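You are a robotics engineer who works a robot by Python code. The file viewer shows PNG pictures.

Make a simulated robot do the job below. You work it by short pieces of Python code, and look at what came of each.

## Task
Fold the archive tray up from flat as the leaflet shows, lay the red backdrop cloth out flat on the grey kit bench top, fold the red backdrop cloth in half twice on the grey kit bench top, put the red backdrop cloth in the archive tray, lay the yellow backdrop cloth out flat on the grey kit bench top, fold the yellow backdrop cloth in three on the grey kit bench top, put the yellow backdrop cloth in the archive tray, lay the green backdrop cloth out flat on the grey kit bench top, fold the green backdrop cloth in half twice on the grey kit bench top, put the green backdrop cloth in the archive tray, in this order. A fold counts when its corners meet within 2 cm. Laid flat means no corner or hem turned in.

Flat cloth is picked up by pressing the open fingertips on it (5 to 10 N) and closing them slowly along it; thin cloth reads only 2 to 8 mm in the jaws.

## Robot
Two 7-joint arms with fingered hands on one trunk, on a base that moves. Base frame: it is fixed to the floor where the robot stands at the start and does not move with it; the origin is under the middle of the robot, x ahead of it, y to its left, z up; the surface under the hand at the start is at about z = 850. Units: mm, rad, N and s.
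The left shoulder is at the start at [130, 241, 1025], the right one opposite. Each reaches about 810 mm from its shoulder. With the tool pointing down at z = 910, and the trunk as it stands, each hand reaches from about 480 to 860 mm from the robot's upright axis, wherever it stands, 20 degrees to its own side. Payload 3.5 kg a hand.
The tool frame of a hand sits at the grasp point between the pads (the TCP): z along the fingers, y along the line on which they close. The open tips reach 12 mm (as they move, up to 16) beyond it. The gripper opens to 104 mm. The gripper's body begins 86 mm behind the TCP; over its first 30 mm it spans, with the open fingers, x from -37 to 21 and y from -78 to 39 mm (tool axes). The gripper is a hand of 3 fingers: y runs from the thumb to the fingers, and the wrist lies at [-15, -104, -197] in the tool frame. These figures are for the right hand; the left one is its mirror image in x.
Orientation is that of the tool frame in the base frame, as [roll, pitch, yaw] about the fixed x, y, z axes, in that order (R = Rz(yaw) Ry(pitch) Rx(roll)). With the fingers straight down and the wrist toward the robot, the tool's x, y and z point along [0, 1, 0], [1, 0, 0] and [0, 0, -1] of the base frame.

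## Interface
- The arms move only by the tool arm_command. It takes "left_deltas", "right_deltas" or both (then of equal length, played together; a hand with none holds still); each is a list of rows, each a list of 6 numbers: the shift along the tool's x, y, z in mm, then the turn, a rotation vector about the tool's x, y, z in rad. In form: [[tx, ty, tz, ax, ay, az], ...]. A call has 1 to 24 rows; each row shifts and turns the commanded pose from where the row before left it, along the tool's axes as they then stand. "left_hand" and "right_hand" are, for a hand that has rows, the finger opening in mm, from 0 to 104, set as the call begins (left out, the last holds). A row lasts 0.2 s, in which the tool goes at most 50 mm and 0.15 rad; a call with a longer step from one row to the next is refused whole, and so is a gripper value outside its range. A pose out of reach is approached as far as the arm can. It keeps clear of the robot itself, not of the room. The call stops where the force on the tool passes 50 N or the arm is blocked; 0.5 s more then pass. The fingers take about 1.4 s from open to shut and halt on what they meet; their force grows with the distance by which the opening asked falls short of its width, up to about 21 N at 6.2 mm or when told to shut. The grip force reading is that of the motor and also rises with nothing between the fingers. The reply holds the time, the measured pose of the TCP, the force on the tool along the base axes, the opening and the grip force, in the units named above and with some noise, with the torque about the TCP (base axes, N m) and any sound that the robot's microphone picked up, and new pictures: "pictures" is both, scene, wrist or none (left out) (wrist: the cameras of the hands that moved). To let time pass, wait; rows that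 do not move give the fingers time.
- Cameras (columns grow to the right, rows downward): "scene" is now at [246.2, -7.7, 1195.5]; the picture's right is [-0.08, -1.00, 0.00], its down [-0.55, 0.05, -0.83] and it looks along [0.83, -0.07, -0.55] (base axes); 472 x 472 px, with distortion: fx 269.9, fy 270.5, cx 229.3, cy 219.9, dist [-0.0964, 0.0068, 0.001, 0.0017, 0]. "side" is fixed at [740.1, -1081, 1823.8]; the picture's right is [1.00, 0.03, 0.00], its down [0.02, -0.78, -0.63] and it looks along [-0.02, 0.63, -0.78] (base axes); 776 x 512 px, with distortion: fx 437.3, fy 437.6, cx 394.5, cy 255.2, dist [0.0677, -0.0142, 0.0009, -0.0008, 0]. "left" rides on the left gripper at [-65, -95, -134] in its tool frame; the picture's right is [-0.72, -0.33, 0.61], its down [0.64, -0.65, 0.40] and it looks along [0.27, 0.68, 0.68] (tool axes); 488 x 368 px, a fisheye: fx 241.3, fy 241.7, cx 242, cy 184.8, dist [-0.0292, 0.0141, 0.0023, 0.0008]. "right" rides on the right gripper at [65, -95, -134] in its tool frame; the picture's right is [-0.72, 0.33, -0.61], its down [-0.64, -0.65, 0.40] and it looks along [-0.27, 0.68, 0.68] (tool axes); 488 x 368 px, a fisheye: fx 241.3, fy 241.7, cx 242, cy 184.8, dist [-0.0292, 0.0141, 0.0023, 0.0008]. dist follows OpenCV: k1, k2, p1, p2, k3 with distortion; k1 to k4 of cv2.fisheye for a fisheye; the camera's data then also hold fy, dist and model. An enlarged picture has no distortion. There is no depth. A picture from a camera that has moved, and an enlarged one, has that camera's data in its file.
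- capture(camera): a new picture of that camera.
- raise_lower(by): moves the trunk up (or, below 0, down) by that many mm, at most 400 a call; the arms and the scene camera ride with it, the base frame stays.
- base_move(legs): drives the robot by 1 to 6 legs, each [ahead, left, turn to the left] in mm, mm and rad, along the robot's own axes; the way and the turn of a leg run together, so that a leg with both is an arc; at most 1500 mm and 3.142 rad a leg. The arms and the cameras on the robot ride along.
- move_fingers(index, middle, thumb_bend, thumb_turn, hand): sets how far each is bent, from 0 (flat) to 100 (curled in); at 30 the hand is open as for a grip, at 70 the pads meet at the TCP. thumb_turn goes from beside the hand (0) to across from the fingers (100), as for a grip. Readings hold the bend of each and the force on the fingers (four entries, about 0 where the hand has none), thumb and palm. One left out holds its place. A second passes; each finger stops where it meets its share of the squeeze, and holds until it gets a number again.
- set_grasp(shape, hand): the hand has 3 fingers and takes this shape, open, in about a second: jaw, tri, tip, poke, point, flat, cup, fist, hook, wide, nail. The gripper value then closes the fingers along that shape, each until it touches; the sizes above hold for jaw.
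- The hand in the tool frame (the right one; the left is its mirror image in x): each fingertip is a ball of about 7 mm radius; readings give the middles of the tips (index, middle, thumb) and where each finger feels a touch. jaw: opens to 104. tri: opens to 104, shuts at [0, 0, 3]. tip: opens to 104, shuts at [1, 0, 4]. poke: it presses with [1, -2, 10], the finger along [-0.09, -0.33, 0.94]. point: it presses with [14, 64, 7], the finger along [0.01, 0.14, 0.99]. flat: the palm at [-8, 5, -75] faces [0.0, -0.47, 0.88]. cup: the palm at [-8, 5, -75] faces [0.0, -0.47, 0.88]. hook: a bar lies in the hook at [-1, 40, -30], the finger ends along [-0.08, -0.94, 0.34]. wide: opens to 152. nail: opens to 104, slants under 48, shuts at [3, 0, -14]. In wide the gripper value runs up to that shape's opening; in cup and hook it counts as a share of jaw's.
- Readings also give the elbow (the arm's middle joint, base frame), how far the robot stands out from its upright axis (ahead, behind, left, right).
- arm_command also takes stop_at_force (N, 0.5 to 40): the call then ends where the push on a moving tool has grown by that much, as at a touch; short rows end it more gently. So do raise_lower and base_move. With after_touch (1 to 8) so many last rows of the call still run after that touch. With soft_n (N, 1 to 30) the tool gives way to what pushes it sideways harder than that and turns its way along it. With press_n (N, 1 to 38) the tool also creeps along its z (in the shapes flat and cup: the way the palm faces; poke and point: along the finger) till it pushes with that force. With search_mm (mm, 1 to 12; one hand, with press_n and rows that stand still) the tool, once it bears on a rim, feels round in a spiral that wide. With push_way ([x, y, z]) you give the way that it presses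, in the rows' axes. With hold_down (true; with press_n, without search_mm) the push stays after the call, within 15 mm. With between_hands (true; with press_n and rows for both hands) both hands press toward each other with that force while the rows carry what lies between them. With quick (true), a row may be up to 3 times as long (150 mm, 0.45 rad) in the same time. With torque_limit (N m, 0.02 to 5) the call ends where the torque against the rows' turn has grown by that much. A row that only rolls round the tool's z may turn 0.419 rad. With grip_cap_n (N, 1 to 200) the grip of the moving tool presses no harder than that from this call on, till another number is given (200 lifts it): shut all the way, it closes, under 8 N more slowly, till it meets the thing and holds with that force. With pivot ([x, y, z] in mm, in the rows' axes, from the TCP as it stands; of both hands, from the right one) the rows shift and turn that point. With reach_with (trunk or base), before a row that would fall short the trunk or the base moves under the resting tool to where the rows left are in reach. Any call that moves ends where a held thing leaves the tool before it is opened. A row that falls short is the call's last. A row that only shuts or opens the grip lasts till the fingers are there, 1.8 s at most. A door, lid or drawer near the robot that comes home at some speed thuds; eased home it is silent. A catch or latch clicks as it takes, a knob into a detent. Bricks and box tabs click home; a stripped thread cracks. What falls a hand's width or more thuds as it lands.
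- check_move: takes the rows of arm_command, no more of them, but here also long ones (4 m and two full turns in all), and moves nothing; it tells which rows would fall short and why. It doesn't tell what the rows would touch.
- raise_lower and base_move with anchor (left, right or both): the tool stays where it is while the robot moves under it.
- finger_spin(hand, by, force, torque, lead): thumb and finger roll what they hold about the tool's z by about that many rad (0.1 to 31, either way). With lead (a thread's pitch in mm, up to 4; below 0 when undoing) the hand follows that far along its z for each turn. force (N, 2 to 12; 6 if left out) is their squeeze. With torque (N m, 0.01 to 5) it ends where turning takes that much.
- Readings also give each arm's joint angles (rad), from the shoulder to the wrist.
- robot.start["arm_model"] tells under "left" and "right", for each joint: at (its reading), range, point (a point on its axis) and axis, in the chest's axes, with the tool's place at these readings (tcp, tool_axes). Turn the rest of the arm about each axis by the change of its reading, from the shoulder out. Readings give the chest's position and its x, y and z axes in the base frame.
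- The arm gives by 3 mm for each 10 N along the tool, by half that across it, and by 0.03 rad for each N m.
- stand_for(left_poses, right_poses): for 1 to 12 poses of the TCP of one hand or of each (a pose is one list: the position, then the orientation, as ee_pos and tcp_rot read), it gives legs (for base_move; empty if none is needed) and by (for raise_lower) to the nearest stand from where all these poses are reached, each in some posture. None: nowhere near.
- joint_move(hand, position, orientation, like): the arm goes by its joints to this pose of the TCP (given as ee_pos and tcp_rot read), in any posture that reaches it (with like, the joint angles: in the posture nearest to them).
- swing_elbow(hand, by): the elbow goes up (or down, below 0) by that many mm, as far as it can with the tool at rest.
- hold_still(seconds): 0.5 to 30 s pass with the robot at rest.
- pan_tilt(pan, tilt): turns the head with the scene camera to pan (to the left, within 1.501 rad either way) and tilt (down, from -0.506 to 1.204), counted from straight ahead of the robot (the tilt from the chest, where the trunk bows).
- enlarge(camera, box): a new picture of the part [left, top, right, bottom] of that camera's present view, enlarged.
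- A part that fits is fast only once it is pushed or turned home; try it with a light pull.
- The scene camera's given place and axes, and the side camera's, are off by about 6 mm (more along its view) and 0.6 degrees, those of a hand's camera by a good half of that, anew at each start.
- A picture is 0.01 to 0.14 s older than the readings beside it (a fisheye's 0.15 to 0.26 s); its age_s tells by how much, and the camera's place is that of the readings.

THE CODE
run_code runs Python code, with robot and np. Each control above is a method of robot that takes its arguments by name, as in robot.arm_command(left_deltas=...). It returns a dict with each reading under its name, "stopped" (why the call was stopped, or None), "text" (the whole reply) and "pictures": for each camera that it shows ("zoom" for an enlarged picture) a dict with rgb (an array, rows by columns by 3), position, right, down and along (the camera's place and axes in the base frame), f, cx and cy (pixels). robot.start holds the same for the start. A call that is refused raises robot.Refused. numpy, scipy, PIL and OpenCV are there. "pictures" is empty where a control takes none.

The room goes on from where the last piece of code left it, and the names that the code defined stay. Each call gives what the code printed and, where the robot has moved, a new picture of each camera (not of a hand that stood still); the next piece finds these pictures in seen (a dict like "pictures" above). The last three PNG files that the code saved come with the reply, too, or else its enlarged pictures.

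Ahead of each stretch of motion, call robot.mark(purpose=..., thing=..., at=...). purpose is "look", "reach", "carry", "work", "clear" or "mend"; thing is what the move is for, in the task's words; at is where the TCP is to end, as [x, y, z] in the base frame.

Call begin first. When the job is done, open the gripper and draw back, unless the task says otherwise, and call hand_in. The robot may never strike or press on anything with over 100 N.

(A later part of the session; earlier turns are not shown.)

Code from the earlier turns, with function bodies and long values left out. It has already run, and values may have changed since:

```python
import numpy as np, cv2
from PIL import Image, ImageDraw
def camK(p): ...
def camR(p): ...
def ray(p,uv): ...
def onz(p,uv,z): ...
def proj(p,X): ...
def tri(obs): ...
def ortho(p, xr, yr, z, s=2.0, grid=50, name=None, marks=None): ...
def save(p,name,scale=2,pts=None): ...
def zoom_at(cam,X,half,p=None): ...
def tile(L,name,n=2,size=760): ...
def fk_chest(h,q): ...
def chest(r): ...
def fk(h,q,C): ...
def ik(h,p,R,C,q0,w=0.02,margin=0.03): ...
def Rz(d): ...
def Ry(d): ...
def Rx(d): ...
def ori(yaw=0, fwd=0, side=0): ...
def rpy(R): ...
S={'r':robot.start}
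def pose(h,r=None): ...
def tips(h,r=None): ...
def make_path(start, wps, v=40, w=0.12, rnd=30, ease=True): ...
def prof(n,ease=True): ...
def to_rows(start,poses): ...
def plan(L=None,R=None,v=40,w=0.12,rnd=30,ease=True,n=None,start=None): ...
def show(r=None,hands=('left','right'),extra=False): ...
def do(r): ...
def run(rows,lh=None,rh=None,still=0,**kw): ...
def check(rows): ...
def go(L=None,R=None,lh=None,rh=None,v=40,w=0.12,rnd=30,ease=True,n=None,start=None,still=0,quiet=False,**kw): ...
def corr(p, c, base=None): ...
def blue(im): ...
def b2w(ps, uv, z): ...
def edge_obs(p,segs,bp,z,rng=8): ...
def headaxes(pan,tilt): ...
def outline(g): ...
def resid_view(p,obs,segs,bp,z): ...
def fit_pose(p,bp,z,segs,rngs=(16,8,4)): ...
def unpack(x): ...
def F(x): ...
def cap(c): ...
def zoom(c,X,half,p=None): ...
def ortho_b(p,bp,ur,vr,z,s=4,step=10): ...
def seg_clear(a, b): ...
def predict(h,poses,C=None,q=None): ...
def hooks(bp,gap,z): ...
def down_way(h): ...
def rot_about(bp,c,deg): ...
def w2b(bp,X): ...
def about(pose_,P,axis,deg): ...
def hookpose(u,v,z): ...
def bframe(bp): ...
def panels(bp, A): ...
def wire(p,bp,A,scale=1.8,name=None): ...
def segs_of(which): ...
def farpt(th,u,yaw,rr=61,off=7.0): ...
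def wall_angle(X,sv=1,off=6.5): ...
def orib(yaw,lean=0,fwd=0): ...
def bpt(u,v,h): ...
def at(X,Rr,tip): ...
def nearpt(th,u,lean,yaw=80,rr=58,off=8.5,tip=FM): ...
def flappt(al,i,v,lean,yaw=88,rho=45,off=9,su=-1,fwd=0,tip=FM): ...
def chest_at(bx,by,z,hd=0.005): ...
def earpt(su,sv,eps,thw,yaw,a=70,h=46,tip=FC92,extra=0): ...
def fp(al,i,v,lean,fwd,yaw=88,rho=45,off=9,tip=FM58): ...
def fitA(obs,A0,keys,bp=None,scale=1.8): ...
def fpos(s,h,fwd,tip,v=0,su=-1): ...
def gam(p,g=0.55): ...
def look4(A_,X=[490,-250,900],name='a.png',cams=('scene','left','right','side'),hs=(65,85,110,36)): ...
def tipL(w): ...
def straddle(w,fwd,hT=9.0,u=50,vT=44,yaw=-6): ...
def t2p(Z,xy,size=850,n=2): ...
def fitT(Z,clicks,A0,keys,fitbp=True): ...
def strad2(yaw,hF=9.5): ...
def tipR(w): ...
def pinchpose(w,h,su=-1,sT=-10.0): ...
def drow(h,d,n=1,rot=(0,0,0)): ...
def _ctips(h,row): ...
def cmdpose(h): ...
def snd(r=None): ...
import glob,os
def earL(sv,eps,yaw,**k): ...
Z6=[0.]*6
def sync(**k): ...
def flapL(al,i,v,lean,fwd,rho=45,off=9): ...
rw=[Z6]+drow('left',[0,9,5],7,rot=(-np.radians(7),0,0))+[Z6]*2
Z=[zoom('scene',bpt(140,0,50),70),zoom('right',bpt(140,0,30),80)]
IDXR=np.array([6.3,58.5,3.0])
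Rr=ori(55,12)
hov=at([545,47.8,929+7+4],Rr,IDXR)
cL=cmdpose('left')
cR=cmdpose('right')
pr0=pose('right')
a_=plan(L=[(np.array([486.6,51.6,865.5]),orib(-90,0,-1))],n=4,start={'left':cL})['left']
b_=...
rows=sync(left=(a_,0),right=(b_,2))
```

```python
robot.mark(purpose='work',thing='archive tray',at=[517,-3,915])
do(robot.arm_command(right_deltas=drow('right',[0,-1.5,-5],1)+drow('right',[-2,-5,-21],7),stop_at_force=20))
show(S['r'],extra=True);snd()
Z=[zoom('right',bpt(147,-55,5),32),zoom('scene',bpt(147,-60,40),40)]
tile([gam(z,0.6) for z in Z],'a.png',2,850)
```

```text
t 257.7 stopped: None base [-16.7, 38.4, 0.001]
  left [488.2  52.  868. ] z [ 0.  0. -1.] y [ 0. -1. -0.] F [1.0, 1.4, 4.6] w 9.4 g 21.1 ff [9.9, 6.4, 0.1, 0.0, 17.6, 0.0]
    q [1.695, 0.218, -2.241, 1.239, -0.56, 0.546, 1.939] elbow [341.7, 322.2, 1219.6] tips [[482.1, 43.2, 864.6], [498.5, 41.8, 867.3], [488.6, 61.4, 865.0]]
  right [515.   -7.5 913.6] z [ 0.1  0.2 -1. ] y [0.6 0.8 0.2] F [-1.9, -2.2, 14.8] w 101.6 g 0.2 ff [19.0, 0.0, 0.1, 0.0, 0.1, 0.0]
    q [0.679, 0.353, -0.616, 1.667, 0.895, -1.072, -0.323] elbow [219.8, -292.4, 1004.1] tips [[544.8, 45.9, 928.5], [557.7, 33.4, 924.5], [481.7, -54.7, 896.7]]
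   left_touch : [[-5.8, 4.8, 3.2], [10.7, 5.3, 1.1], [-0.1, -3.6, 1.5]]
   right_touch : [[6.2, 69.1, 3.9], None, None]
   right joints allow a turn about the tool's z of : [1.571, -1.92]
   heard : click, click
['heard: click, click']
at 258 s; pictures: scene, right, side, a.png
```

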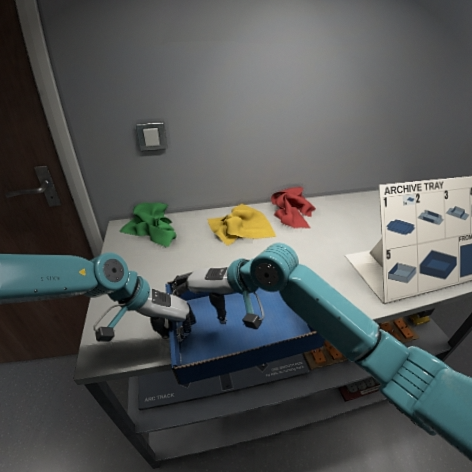

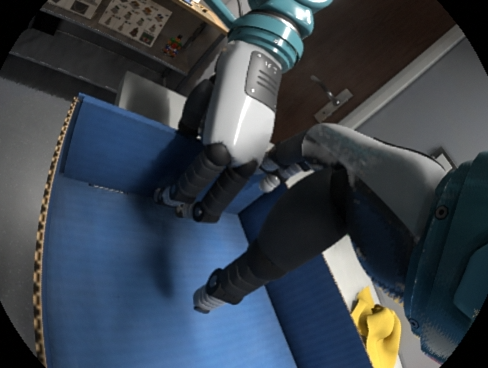

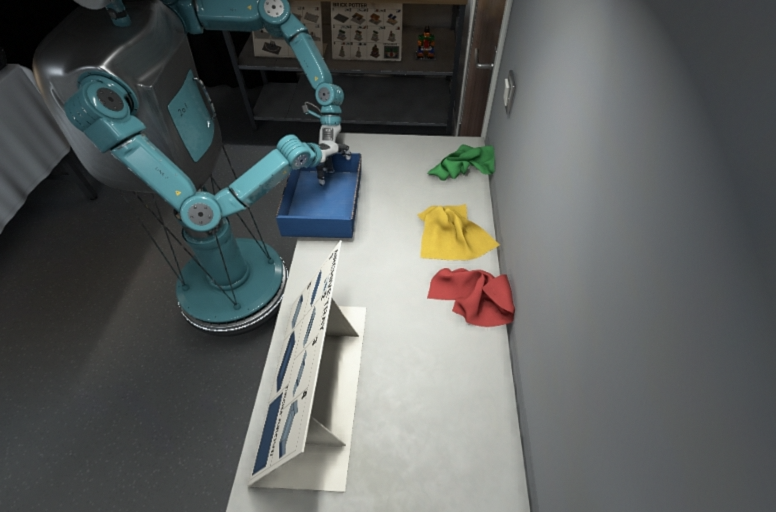

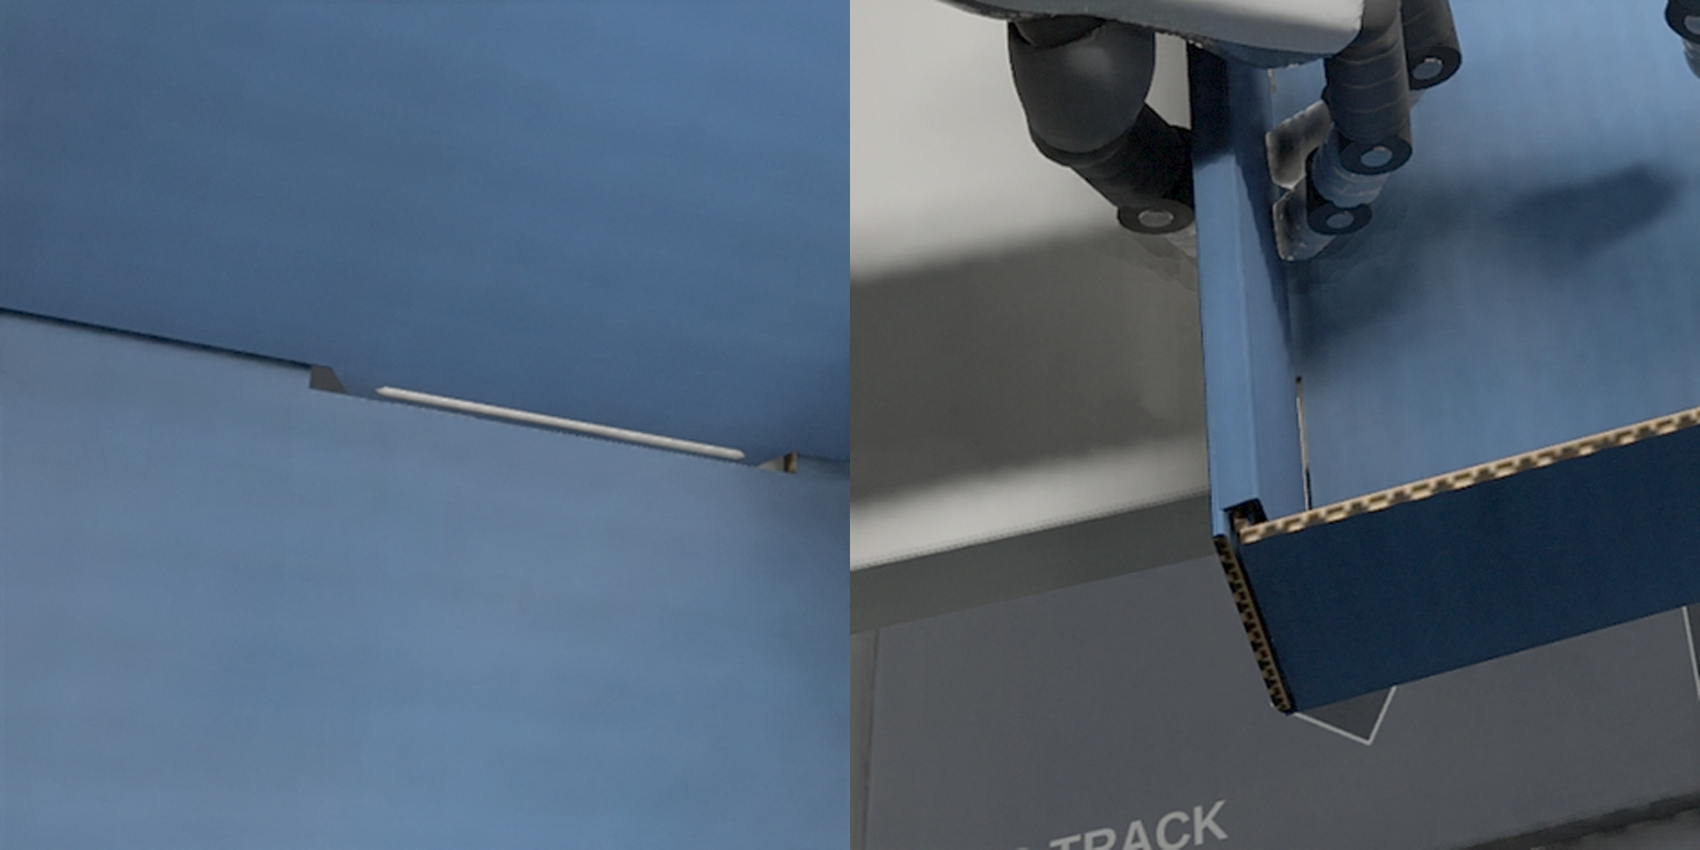

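```python
CL={'red':[925,-430,860],'yellow':[900,-195,860],'green':[925,115,860]}
Zs={k:zoom('scene',X,42) for k,X in CL.items()}
Zd={k:zoom('side',X,42) for k,X in CL.items()}
tile([gam(Zs[k],0.8) for k in CL]+[gam(Zd[k],0.8) for k in CL],'a.png',3,660)
ims=[]
for k,X in CL.items():
    ortho(Zd[k],(770,1060),(X[1]-150,X[1]+150),851,2.2,50,'t.png');ims.append(np.array(Image.open('t.png')))
for k,X in CL.items():
    ortho(Zs[k],(770,1060),(X[1]-150,X[1]+150),851,2.2,50,'t.png');ims.append(np.array(Image.open('t.png')))
tile(ims,'b.png',3,660);os.remove('t.png')
```

```text
at 258 s; pictures: a.png, b.png
```

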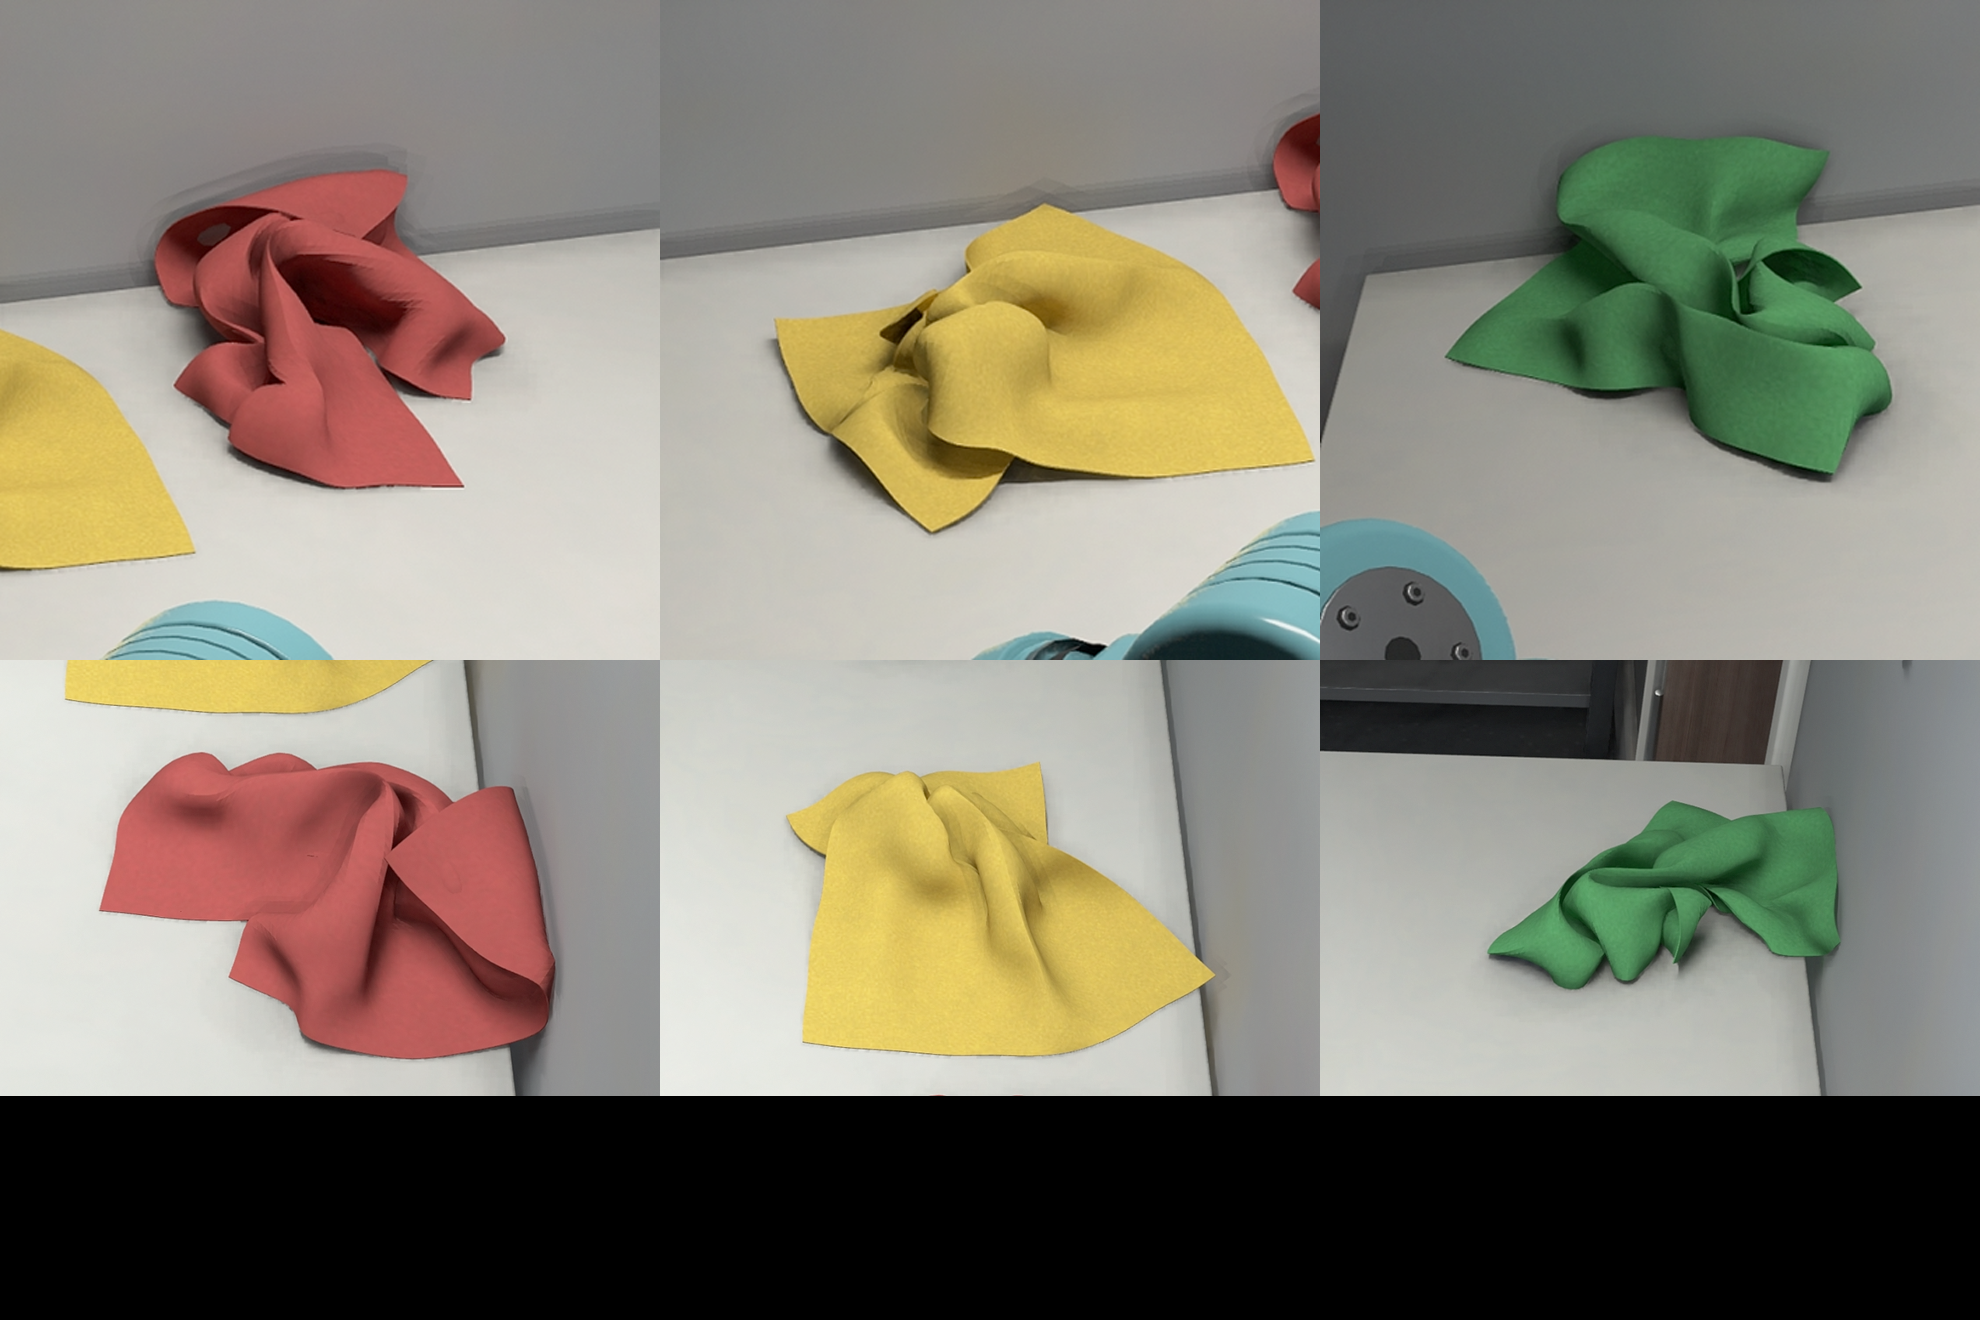

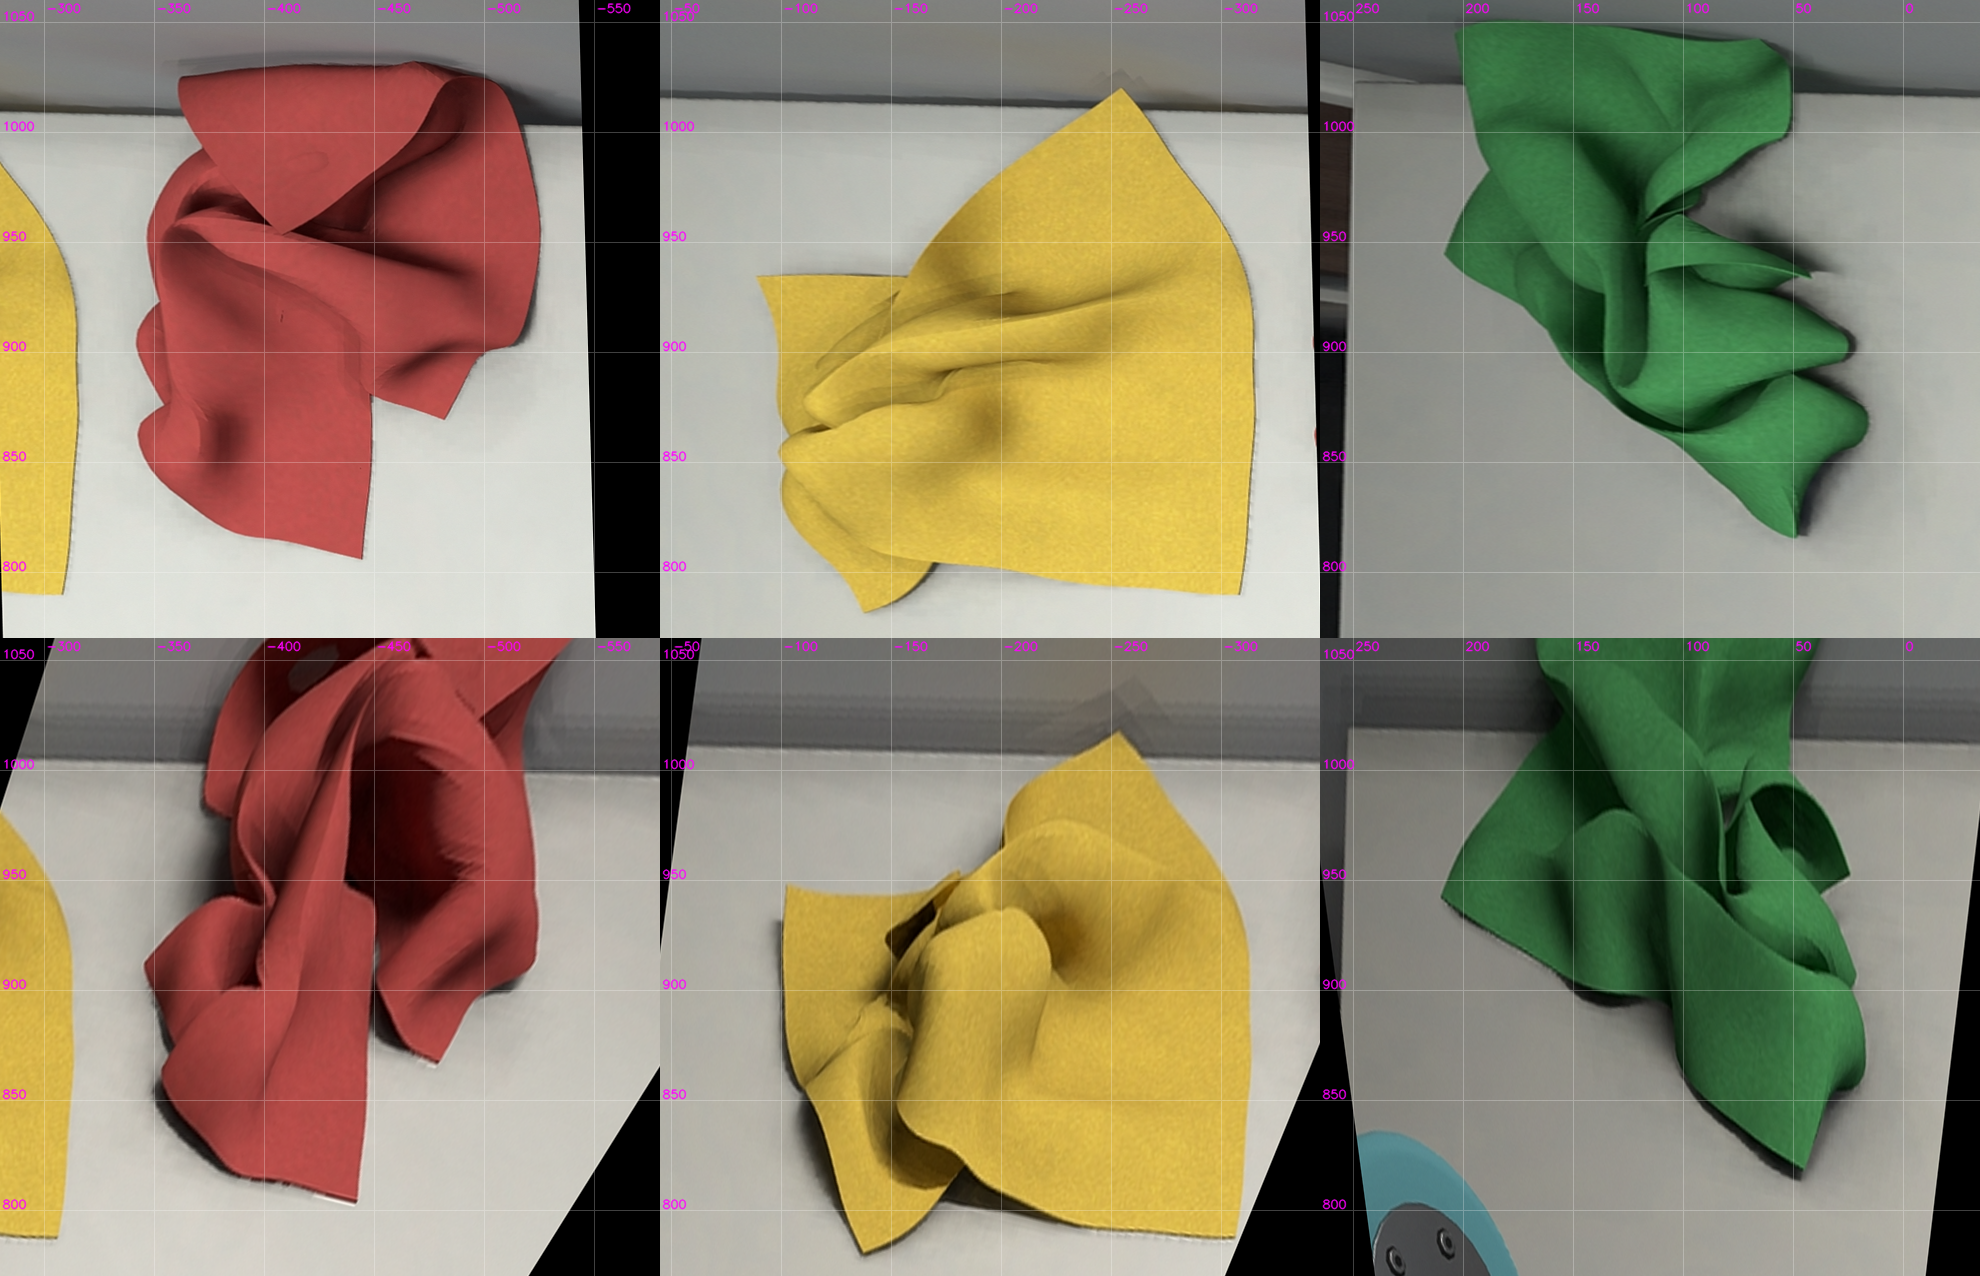

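```python
cL=cmdpose('left');cR=cmdpose('right');pr0=pose('right')
WL=[(np.array([489,75,869.]),ori(-72)),(np.array([478,118,869.]),ori(-38)),(np.array([464,150,869.]),ori(3))]
WR=[(pr0[0]+[-4,-12,68],ori(52,10)),(np.array([560,-200,1000.]),ori(5,3)),(np.array([600,-320,990.]),ori(-30))]
a_=plan(L=WL,v=25,w=0.10,start={'left':cL})['left'];b_=plan(R=WR,v=40,start={'right':cR})['right']
rows=sync(left=(a_,4),right=(b_,0));print(len(a_),len(b_),check(rows))
predict('left',WL);predict('right',WR)
for by in (20,-20,-60):
  for yaw in (-20,-45):
    print(by,yaw);predict('right',[(np.array([815,-434,861.]),ori(yaw)),(np.array([530,-330,880.]),ori(yaw+20))],C=chest_at(160,by,1234))
```

```text
18 16 left hand would fall short: row 16, 17, 18, 19, 20, 21 (row 16: joint 5, 7 at its end (1 is at the shoulder); short by 4.0 mm and 0.105 rad; another posture of the arm reaches the last pose; with reach_with the robot looks for a place from which the rows are in reach)
left fingertips at the last pose, as now bent (base frame): [[473.0, 144.0, 866.0], [473.0, 161.0, 868.0], [455.0, 149.0, 866.0]]
right fingertips at the last pose, as now bent (base frame): [[657.0, -347.0, 989.0], [645.0, -359.0, 986.0], [548.0, -290.0, 988.0]]
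left [489.  75. 869.] err 0.0 0.0 q [1.83, 0.25, -2.43, 1.46, -0.46, 0.22, 2.17] elbow [ 338.6  335.7 1256.4] wrist [ 471.2  179.  1066.2] leaflet 550
left [478. 118. 869.] err 0.0 0.0 q [1.93, 0.31, -2.54, 1.79, 0.41, -0.38, 1.78] elbow [ 330.9  354.6 1283.2] wrist [ 405.   194.3 1066.2] leaflet 593
left [464. 150. 869.] err 0.0 0.0 q [1.89, 0.28, -2.46, 1.93, 0.67, -0.97, 2.21] elbow [ 334.8  343.5 1275.7] wrist [ 358.9  159.7 1066.2] leaflet 625
right [511.  -19.5 981.6] err 0.0 0.0 q [0.8, 0.37, -0.6, 1.79, 0.87, -1.31, -0.12] elbow [ 247.2 -295.2 1028.8] wrist [ 438.5 -136.8 1157.7] leaflet 323
right [ 560. -200. 1000.] err 0.0 0.0 q [0.8, 0.51, -0.41, 1.8, 0.51, -1.56, 0.4] elbow [ 237.8 -338.6 1044.4] wrist [ 447.1 -225.1 1191.5] leaflet 271
right [ 600. -320.  990.] err 0.0 0.0 q [0.91, 0.51, -0.36, 1.48, 0.26, -1.62, 0.7] elbow [ 256.3 -340.9 1067.4] wrist [ 501.9 -280.9 1187.2] leaflet 163
20 -20
right [ 815. -434.  861.] err 0.0 0.0 q [0.96, 0.56, -0.44, 0.82, 0.5, -0.96, 0.32] elbow [ 435.9 -368.9 1078.5] wrist [ 711.6 -412.5 1058.2] leaflet 82
right [ 530. -330.  880.] err 0.1 0.0 q [0.38, 1.53, -0.91, 2.32, 0.4, -0.83, 1.27] elbow [ 248.6 -520.8 1204.1] wrist [ 425.6 -345.2 1077.2] leaflet 141
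20 -45
right [ 815. -434.  861.] err 0.0 0.0 q [1.01, 0.48, -0.51, 0.77, 0.2, -1.11, 0.88] elbow [ 452.7 -346.2 1082.5] wrist [ 730.3 -370.9 1058.2] leaflet 117
right [ 530. -330.  880.] err 0.0 0.0 q [0.3, 1.35, -0.77, 2.37, 0.33, -1.31, 1.58] elbow [ 259.3 -509.7 1150.6] wrist [ 429.  -299.6 1077.2] leaflet 151
-20 -20
right [ 815. -434.  861.] err 0.0 0.0 q [0.91, 0.51, -0.42, 0.95, 0.41, -1.03, 0.42] elbow [ 432.2 -397.5 1063.5] wrist [ 711.6 -412.5 1058.2] leaflet 70
right [ 530. -330.  880.] err 0.0 0.0 q [-0.2, 0.73, 0.03, 2.38, 0.43, -1.33, 0.5] elbow [ 180.4 -461.4 1008.9] wrist [ 425.6 -345.1 1077.2] leaflet 141
-20 -45
right [ 815. -434.  861.] err 0.0 0.0 q [0.97, 0.43, -0.49, 0.88, 0.13, -1.2, 0.94] elbow [ 450.8 -373.  1069.7] wrist [ 730.3 -370.9 1058.2] leaflet 103
right [ 530. -330.  880.] err 0.0 0.0 q [0.01, 0.9, -0.34, 2.41, 0.19, -1.58, 1.2] elbow [ 229.1 -490.9 1035.4] wrist [ 428.9 -299.6 1077.2] leaflet 151
-60 -20
right [ 815. -434.  861.] err 0.0 0.0 q [0.88, 0.46, -0.42, 1.04, 0.32, -1.1, 0.5] elbow [ 432.  -422.6 1052.2] wrist [ 711.6 -412.5 1058.2] leaflet 58
right [ 530. -330.  880.] err 0.0 0.0 q [-0.08, 0.79, -0.21, 2.42, 0.32, -1.38, 0.7] elbow [ 208.7 -510.1 1013.5] wrist [ 425.6 -345.1 1077.2] leaflet 141
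-60 -45
right [ 815. -434.  861.] err 0.0 0.0 q [0.95, 0.38, -0.5, 0.94, 0.08, -1.27, 1.0] elbow [ 451.8 -397.  1061. ] wrist [ 730.3 -370.9 1058.2] leaflet 90
right [ 530. -330.  880.] err 0.0 0.0 q [0.13, 0.79, -0.5, 2.42, 0.09, -1.7, 1.22] elbow [ 251.5 -505.6 1011. ] wrist [ 428.9 -299.6 1077.2] leaflet 151
at 258 s; pictures: scene, side
```

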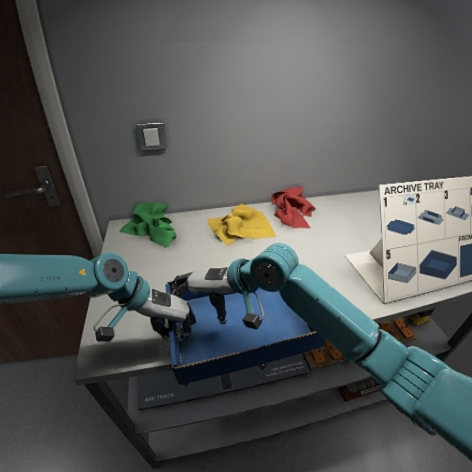

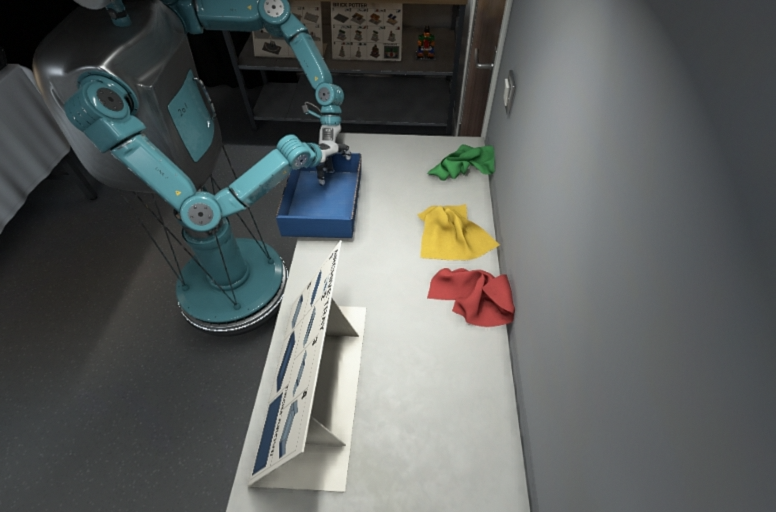

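```python
for h in ('left','right'):
    print(h,[j['range'] for j in robot.start['arm_model'][h]['joints']] if 'joints' in robot.start['arm_model'][h] else robot.start['arm_model'][h])
def tryL(WL,**k):
    rows=plan(L=WL,v=25,w=0.10,start={'left':cL});t=robot.check_move(left_deltas=rows['left'])['text'].split('\n')[0];return len(rows['left']),t[:170]
P_=lambda x,y,yaw,f=0,z=869.:(np.array([x,y,z]),ori(yaw,f))
for nm,WL in {'turn first':[P_(489,55,-60),P_(489,70,-25),P_(480,110,0),P_(464,150,3)],
 'shift first':[P_(480,110,-85),P_(468,148,-55),P_(464,150,3)],
 'back tilt':[P_(489,75,-72,-6),P_(478,118,-38,-8),P_(464,150,3,-6)],
 'fwd tilt':[P_(489,75,-72,6),P_(478,118,-38,8),P_(464,150,3,6)],
 'further':[P_(500,75,-72),P_(500,118,-38),P_(490,150,3)],
 'near first':[P_(462,70,-80),P_(455,118,-45),P_(464,150,3)],
 }.items(): print(nm,tryL(WL))
```

```text
left {'at': [2.66425, -0.16511, -0.99135, 0.65694, 1.19258, -2.00992, 0.77615], 'range': [[-1.15192, 2.96706], [-0.40143, 2.56563], [-2.56563, 2.56563], [0.03491, 2.51327], [-2.86234, 2.86234], [-2.00713, 2.00713], [-3.00197, 3.00197]], 'point': [[20.0, 173.5, 0.0], [20.0, 240.5, 0.0], [61.0, 225.6, 79.3], [140.9, 167.2, 268.0], [163.4, 126.6, 349.2], [167.8, 6.6, 495.5], [212.8, 6.6, 463.9]], 'axis': [[0.0, -1.0, 0.0], [-0.8882, 0.0, 0.4594], [-0.4531, 0.1644, -0.8762], [0.7019, -0.5401, -0.4643], [-0.0232, 0.6342, -0.7728], [-0.4024, -0.7136, -0.5735], [-0.8184, -0.0002, 0.5746]], 'slides': [False, False, False, False, False, False, False], 'tcp': [327.9, -8.5, 340.0], 'tool_axes': [[-0.0001, 1.0, 0.0002], [0.9514, 0.0, 0.3078], [0.3078, 0.0003, -0.9514]]}
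right {'at': [2.5234, 1.09572, -1.11684, 1.77221, 1.6633, -2.0101, 0.69551], 'range': [[-1.15192, 2.96706], [-0.40143, 2.56563], [-2.56563, 2.56563], [0.03491, 2.51327], [-2.86234, 2.86234], [-2.00713, 2.00713], [-3.00197, 3.00197]], 'point': [[20.0, -173.5, 0.0], [20.0, -240.5, 0.0], [44.0, -321.0, 33.7], [103.0, -496.9, 138.4], [115.6, -467.9, 226.5], [125.1, -358.0, 380.3], [170.2, -358.0, 348.8]], 'axis': [[0.0, -1.0, 0.0], [0.8149, 0.0, -0.5796], [0.2651, -0.8893, 0.3727], [-0.9584, -0.2006, 0.203], [0.0506, 0.5806, 0.8126], [0.3682, -0.7672, 0.5252], [0.8187, -0.0001, -0.5742]], 'slides': [False, False, False, False, False, False, False], 'tcp': [285.3, -342.9, 224.9], 'tool_axes': [[-0.0004, 1.0, -0.0007], [0.9513, 0.0006, 0.3083], [0.3083, -0.0006, -0.9513]]}
turn first (19, 'left hand would fall short: row 11, 12, 13, 14, 15, 16, 17 (row 11: joint 5, 7 at its end (1 is at the shoulder); short by 1.0 mm and 0.105 rad; another posture of the ar')
shift first (20, 'left hand would fall short: row 14, 15, 16, 17, 18, 19 (row 14: joint 5, 7 at its end (1 is at the shoulder); short by 2.0 mm and 0.07 rad; another posture of the arm rea')
back tilt (18, 'left hand would fall short: row 12, 13, 14, 15, 16, 17 (row 12: joint 5, 7 at its end (1 is at the shoulder); short by 4.0 mm and 0.087 rad; another posture of the arm re')
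fwd tilt (18, 'every row is in reach')
further (18, 'left hand would fall short: row 12, 13, 14, 15, 16, 17 (row 12: joint 5, 7 at its end (1 is at the shoulder); short by 3.0 mm and 0.087 rad; another posture of the arm re')
near first (18, 'every row is in reach')
at 258 s; pictures: scene, side
```

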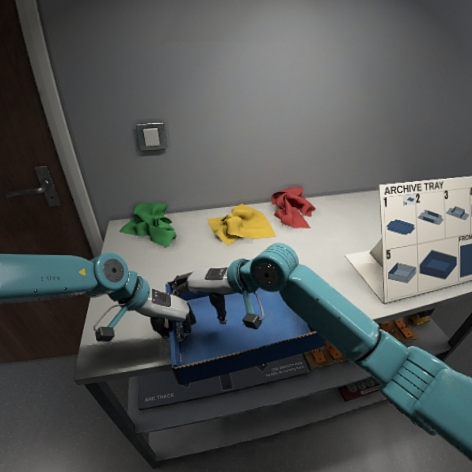

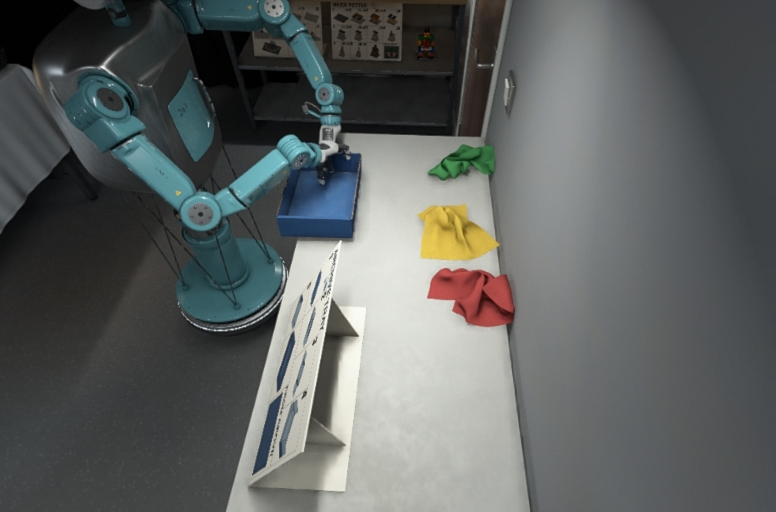

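```python
def tryL(WL,**k):
    rows=plan(L=WL,v=35,w=0.14,start={'left':cL});t=robot.check_move(left_deltas=rows['left'])['text'].split('\n')[0];return len(rows['left']),t[:170]
for nm,WL in {
 'fwd tilt':[P_(489,75,-72,6),P_(478,118,-38,8),P_(464,150,3,6)],
 'near first':[P_(462,70,-80),P_(455,118,-45),P_(464,150,3)],
 'near first2':[P_(468,72,-78),P_(458,120,-45),P_(464,150,3)],
 'near first3':[P_(458,75,-78),P_(450,120,-45),P_(464,150,3)],
 }.items(): print(nm,tryL(WL+[P_(464,150,35,0,950)]))
```

```text
fwd tilt (18, 'every row is in reach')
near first (18, 'every row is in reach')
near first2 (18, 'every row is in reach')
near first3 (18, 'every row is in reach')
at 258 s; pictures: scene, side
```

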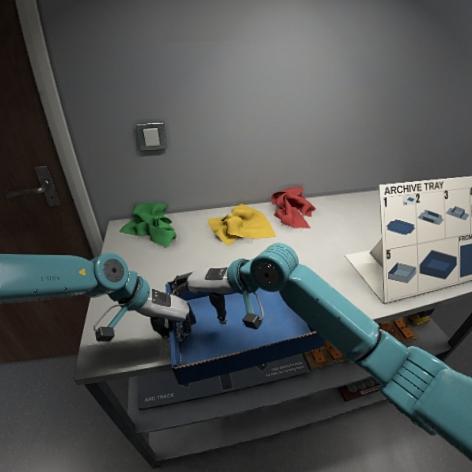

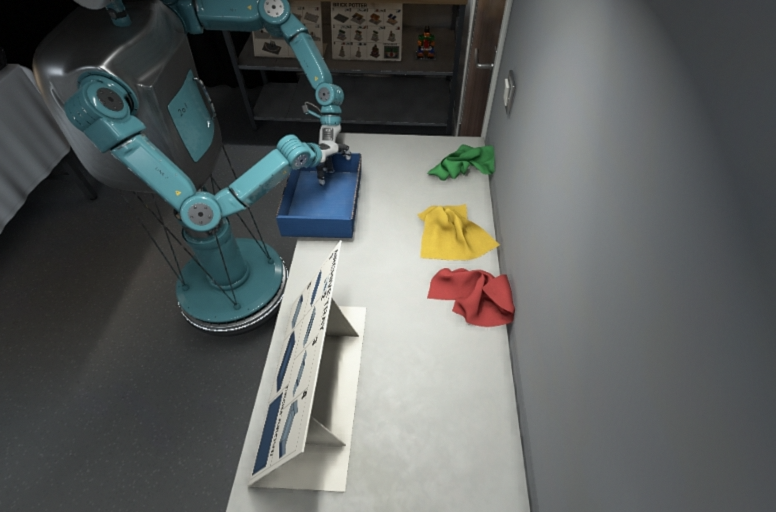

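```python
WL=[P_(462,70,-80,1),P_(455,118,-45,1),P_(464,150,3,0)]
WR=[(pr0[0]+[-4,-12,68],ori(52,10)),(np.array([560,-200,1000.]),ori(5,3)),(np.array([600,-335,985.]),ori(-38))]
a_=plan(L=WL,v=25,w=0.10,start={'left':cL})['left'];b_=plan(R=WR,v=40,start={'right':cR})['right']
rows=sync(left=(a_,4),right=(b_,0));print(len(a_),len(b_),check(rows))
robot.mark(purpose='carry',thing='archive tray',at=[464,150,869])
run(rows,rh=34);show(S['r'],extra=True);snd()
z=zoom('side',[610,150,880],50);z2=zoom('scene',[610,100,880],90)
ortho(z,(420,830),(-60,300),926,2,50,'b.png');tile([z,z2],'a.png',2,850)
```

```text
18 17 every row is in reach
left fingertips at the last pose, as now bent (base frame): [[473.0, 144.0, 865.0], [473.0, 161.0, 867.0], [455.0, 149.0, 865.0]]
right fingertips at the last pose, as now bent (base frame): [[653.0, -369.0, 984.0], [639.0, -380.0, 981.0], [552.0, -298.0, 983.0]]
t 262.9 stopped: None base [-16.7, 38.4, 0.001]
  left [464.9 148.5 867.8] z [-0. -0. -1.] y [ 1.   0.1 -0. ] F [0.1, -0.9, 2.8] w 9.0 g 20.9 ff [9.2, 7.3, 0.1, 0.0, 16.6, 0.1]
    q [1.66, 0.478, -2.135, 1.936, 0.613, -1.159, 1.909] elbow [320.5, 397.8, 1209.9] tips [[474.3, 143.7, 864.7], [474.7, 159.2, 867.1], [456.1, 148.1, 865.6]]
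  right [ 598.9 -334.4  985.3] z [-0. -0. -1.] y [ 0.8 -0.6 -0. ] F [-0.1, 0.3, -0.2] w 33.1 g 0.0 ff [0.1, 0.0, 0.0, 0.1, 0.0, 0.0]
    q [0.925, 0.503, -0.365, 1.449, 0.192, -1.658, 0.798] elbow [259.3, -338.5, 1067.4] tips [[621.9, -344.3, 981.3], [611.2, -357.0, 981.7], [579.0, -319.4, 983.0]]
   left_touch : [[-5.0, 5.1, 2.8], [10.8, 5.8, 1.8], [-0.2, -3.8, 1.2]]
   left joints allow a turn about the tool's z of : [1.047, -1.92]
   right joints allow a turn about the tool's z of : [1.222, -1.745]
[]
at 263 s; pictures: scene, right, left, side, b.png, a.png
```

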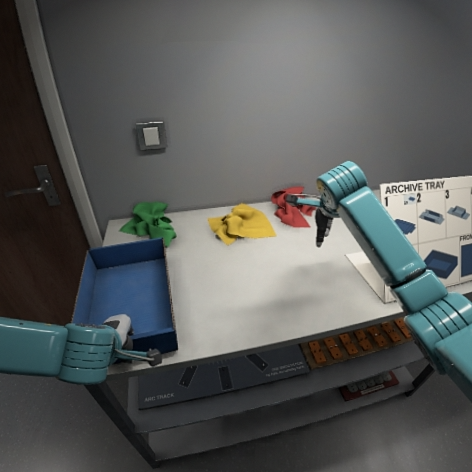

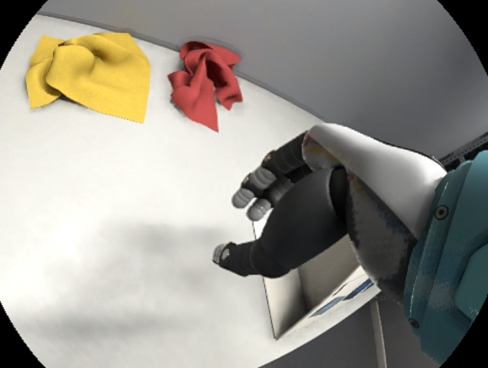

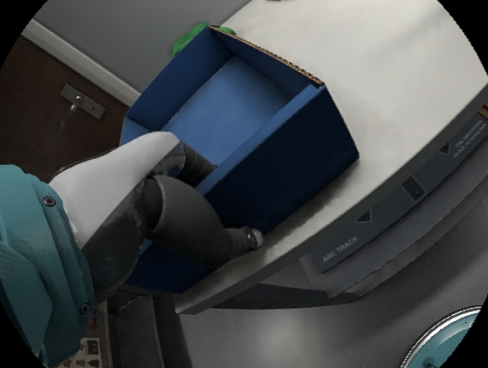

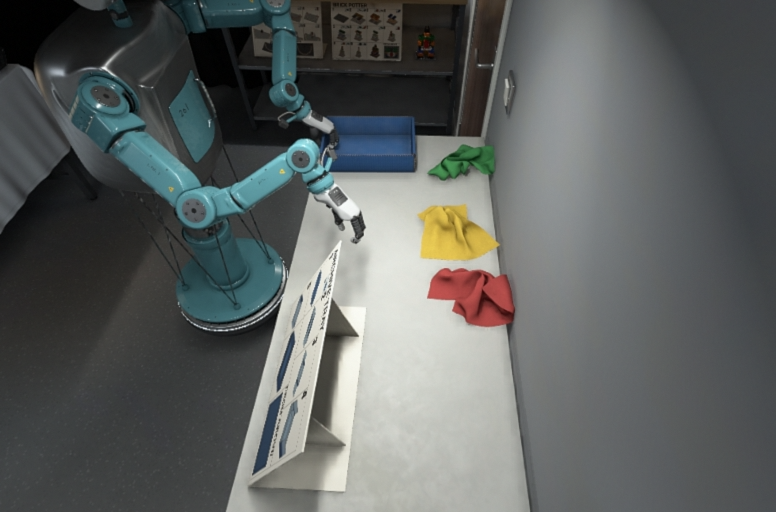

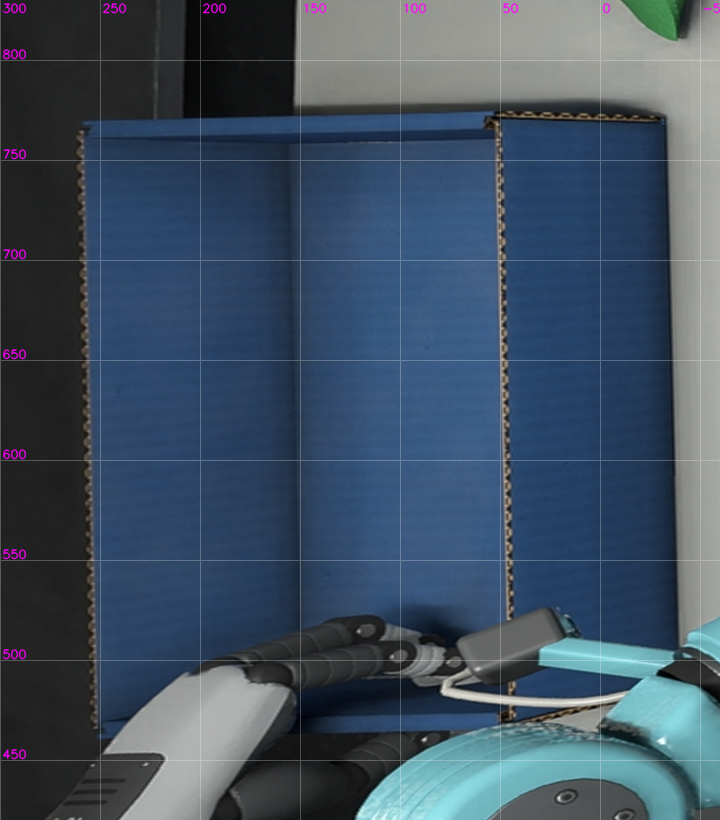

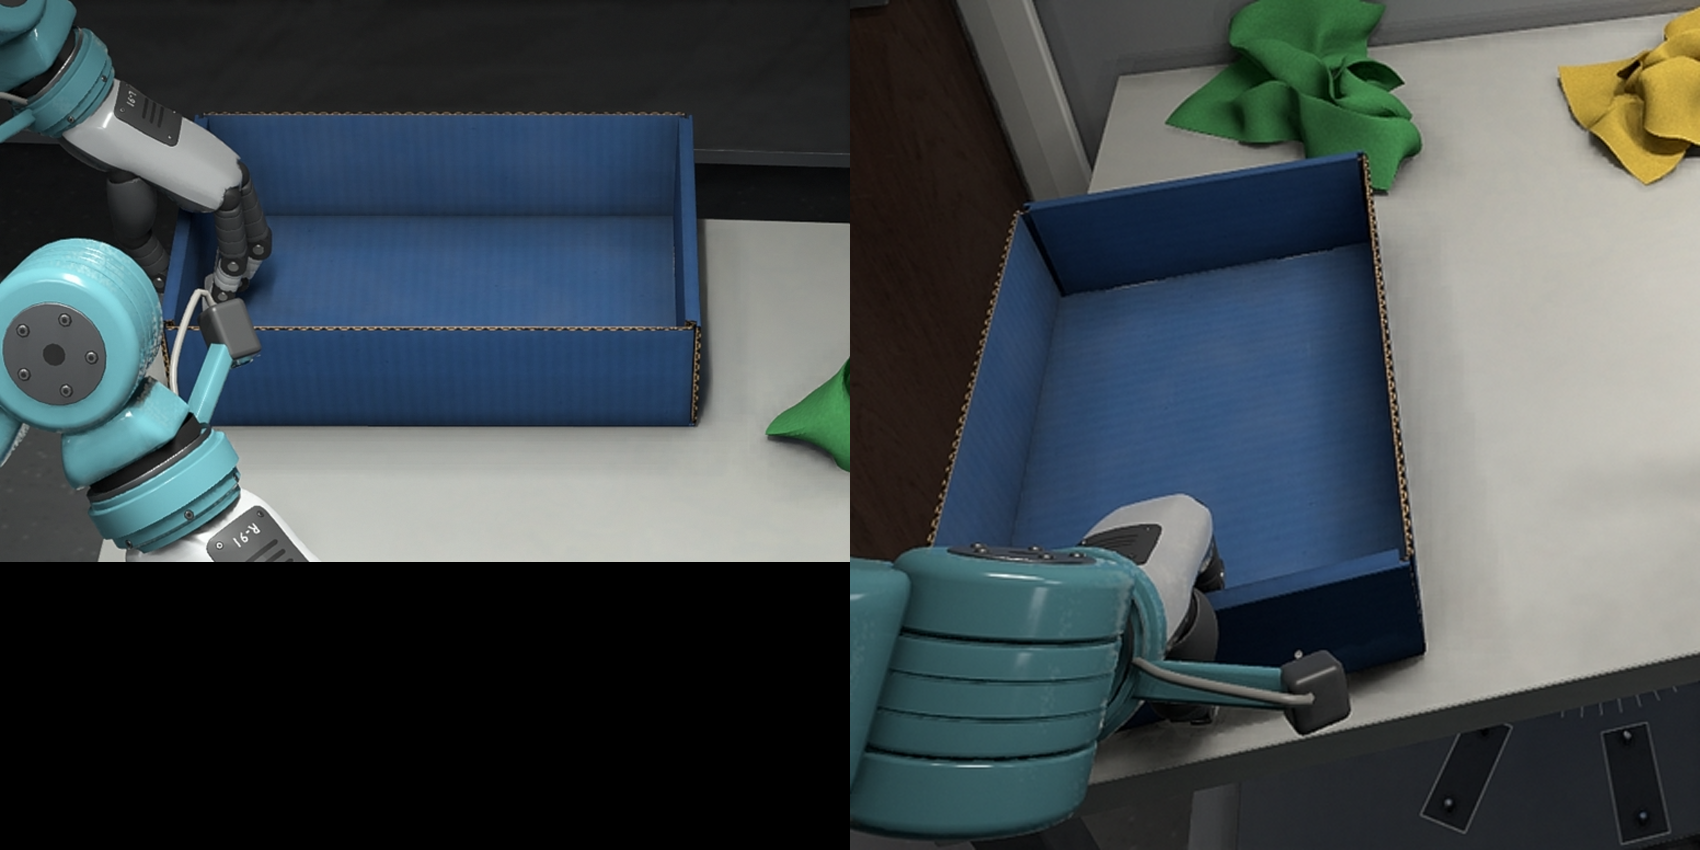

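```python
cL=cmdpose('left')
a_=plan(L=[(np.array([465,149,950.]),ori(2)),(np.array([462,110,1000.]),ori(-25))],v=36,start={'left':cL})['left']
rows=sync(left=(a_,2));print(check(rows))
robot.mark(purpose='clear',thing='archive tray',at=[462,110,1000])
run(rows,lh=36)
robot.mark(purpose='reach',thing='red backdrop cloth',at=[776,-373,985])
do(robot.base_move(legs=[[177,-38,0]]))
show(S['r'],extra=True);snd()
X=[880,-430,870]
Z=[zoom('right',X,85),zoom('scene',X,50),zoom('left',X,50),zoom('side',X,42)]
tile([gam(z,0.8) for z in Z],'a.png',2,850)
```

```text
every row is in reach
left fingertips at the last pose, as now bent (base frame): [[468.0, 102.0, 998.0], [476.0, 116.0, 1000.0], [454.0, 114.0, 999.0]]
t 268.5 stopped: None base [165.1, -1.4, 0.001]
  left [ 641.6   72.1 1000.7] z [ 0.  0. -1.] y [ 0.9 -0.4  0. ] F [0.0, -0.4, -0.4] w 36.2 g 0.0 ff [0.1, 0.1, 0.0, 0.1, 0.1, 0.0]
    q [1.993, 0.56, -2.056, 2.049, 0.986, -0.894, 1.325] elbow [477.9, 380.0, 1299.8] tips [[661.5, 55.5, 996.9], [669.0, 71.8, 996.1], [618.5, 83.9, 997.6]]
  right [ 777.3 -374.7  985.7] z [-0.  0. -1.] y [ 0.8 -0.6 -0. ] F [0.0, 0.5, 0.1] w 33.1 g 0.0 ff [0.0, 0.0, 0.0, 0.1, 0.0, 0.1]
    q [0.923, 0.503, -0.365, 1.447, 0.19, -1.656, 0.799] elbow [439.4, -378.5, 1068.1] tips [[800.2, -384.6, 981.7], [789.6, -397.3, 982.1], [757.4, -359.7, 983.4]]
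[]
at 268 s; pictures: scene, right, left, side, a.png
```

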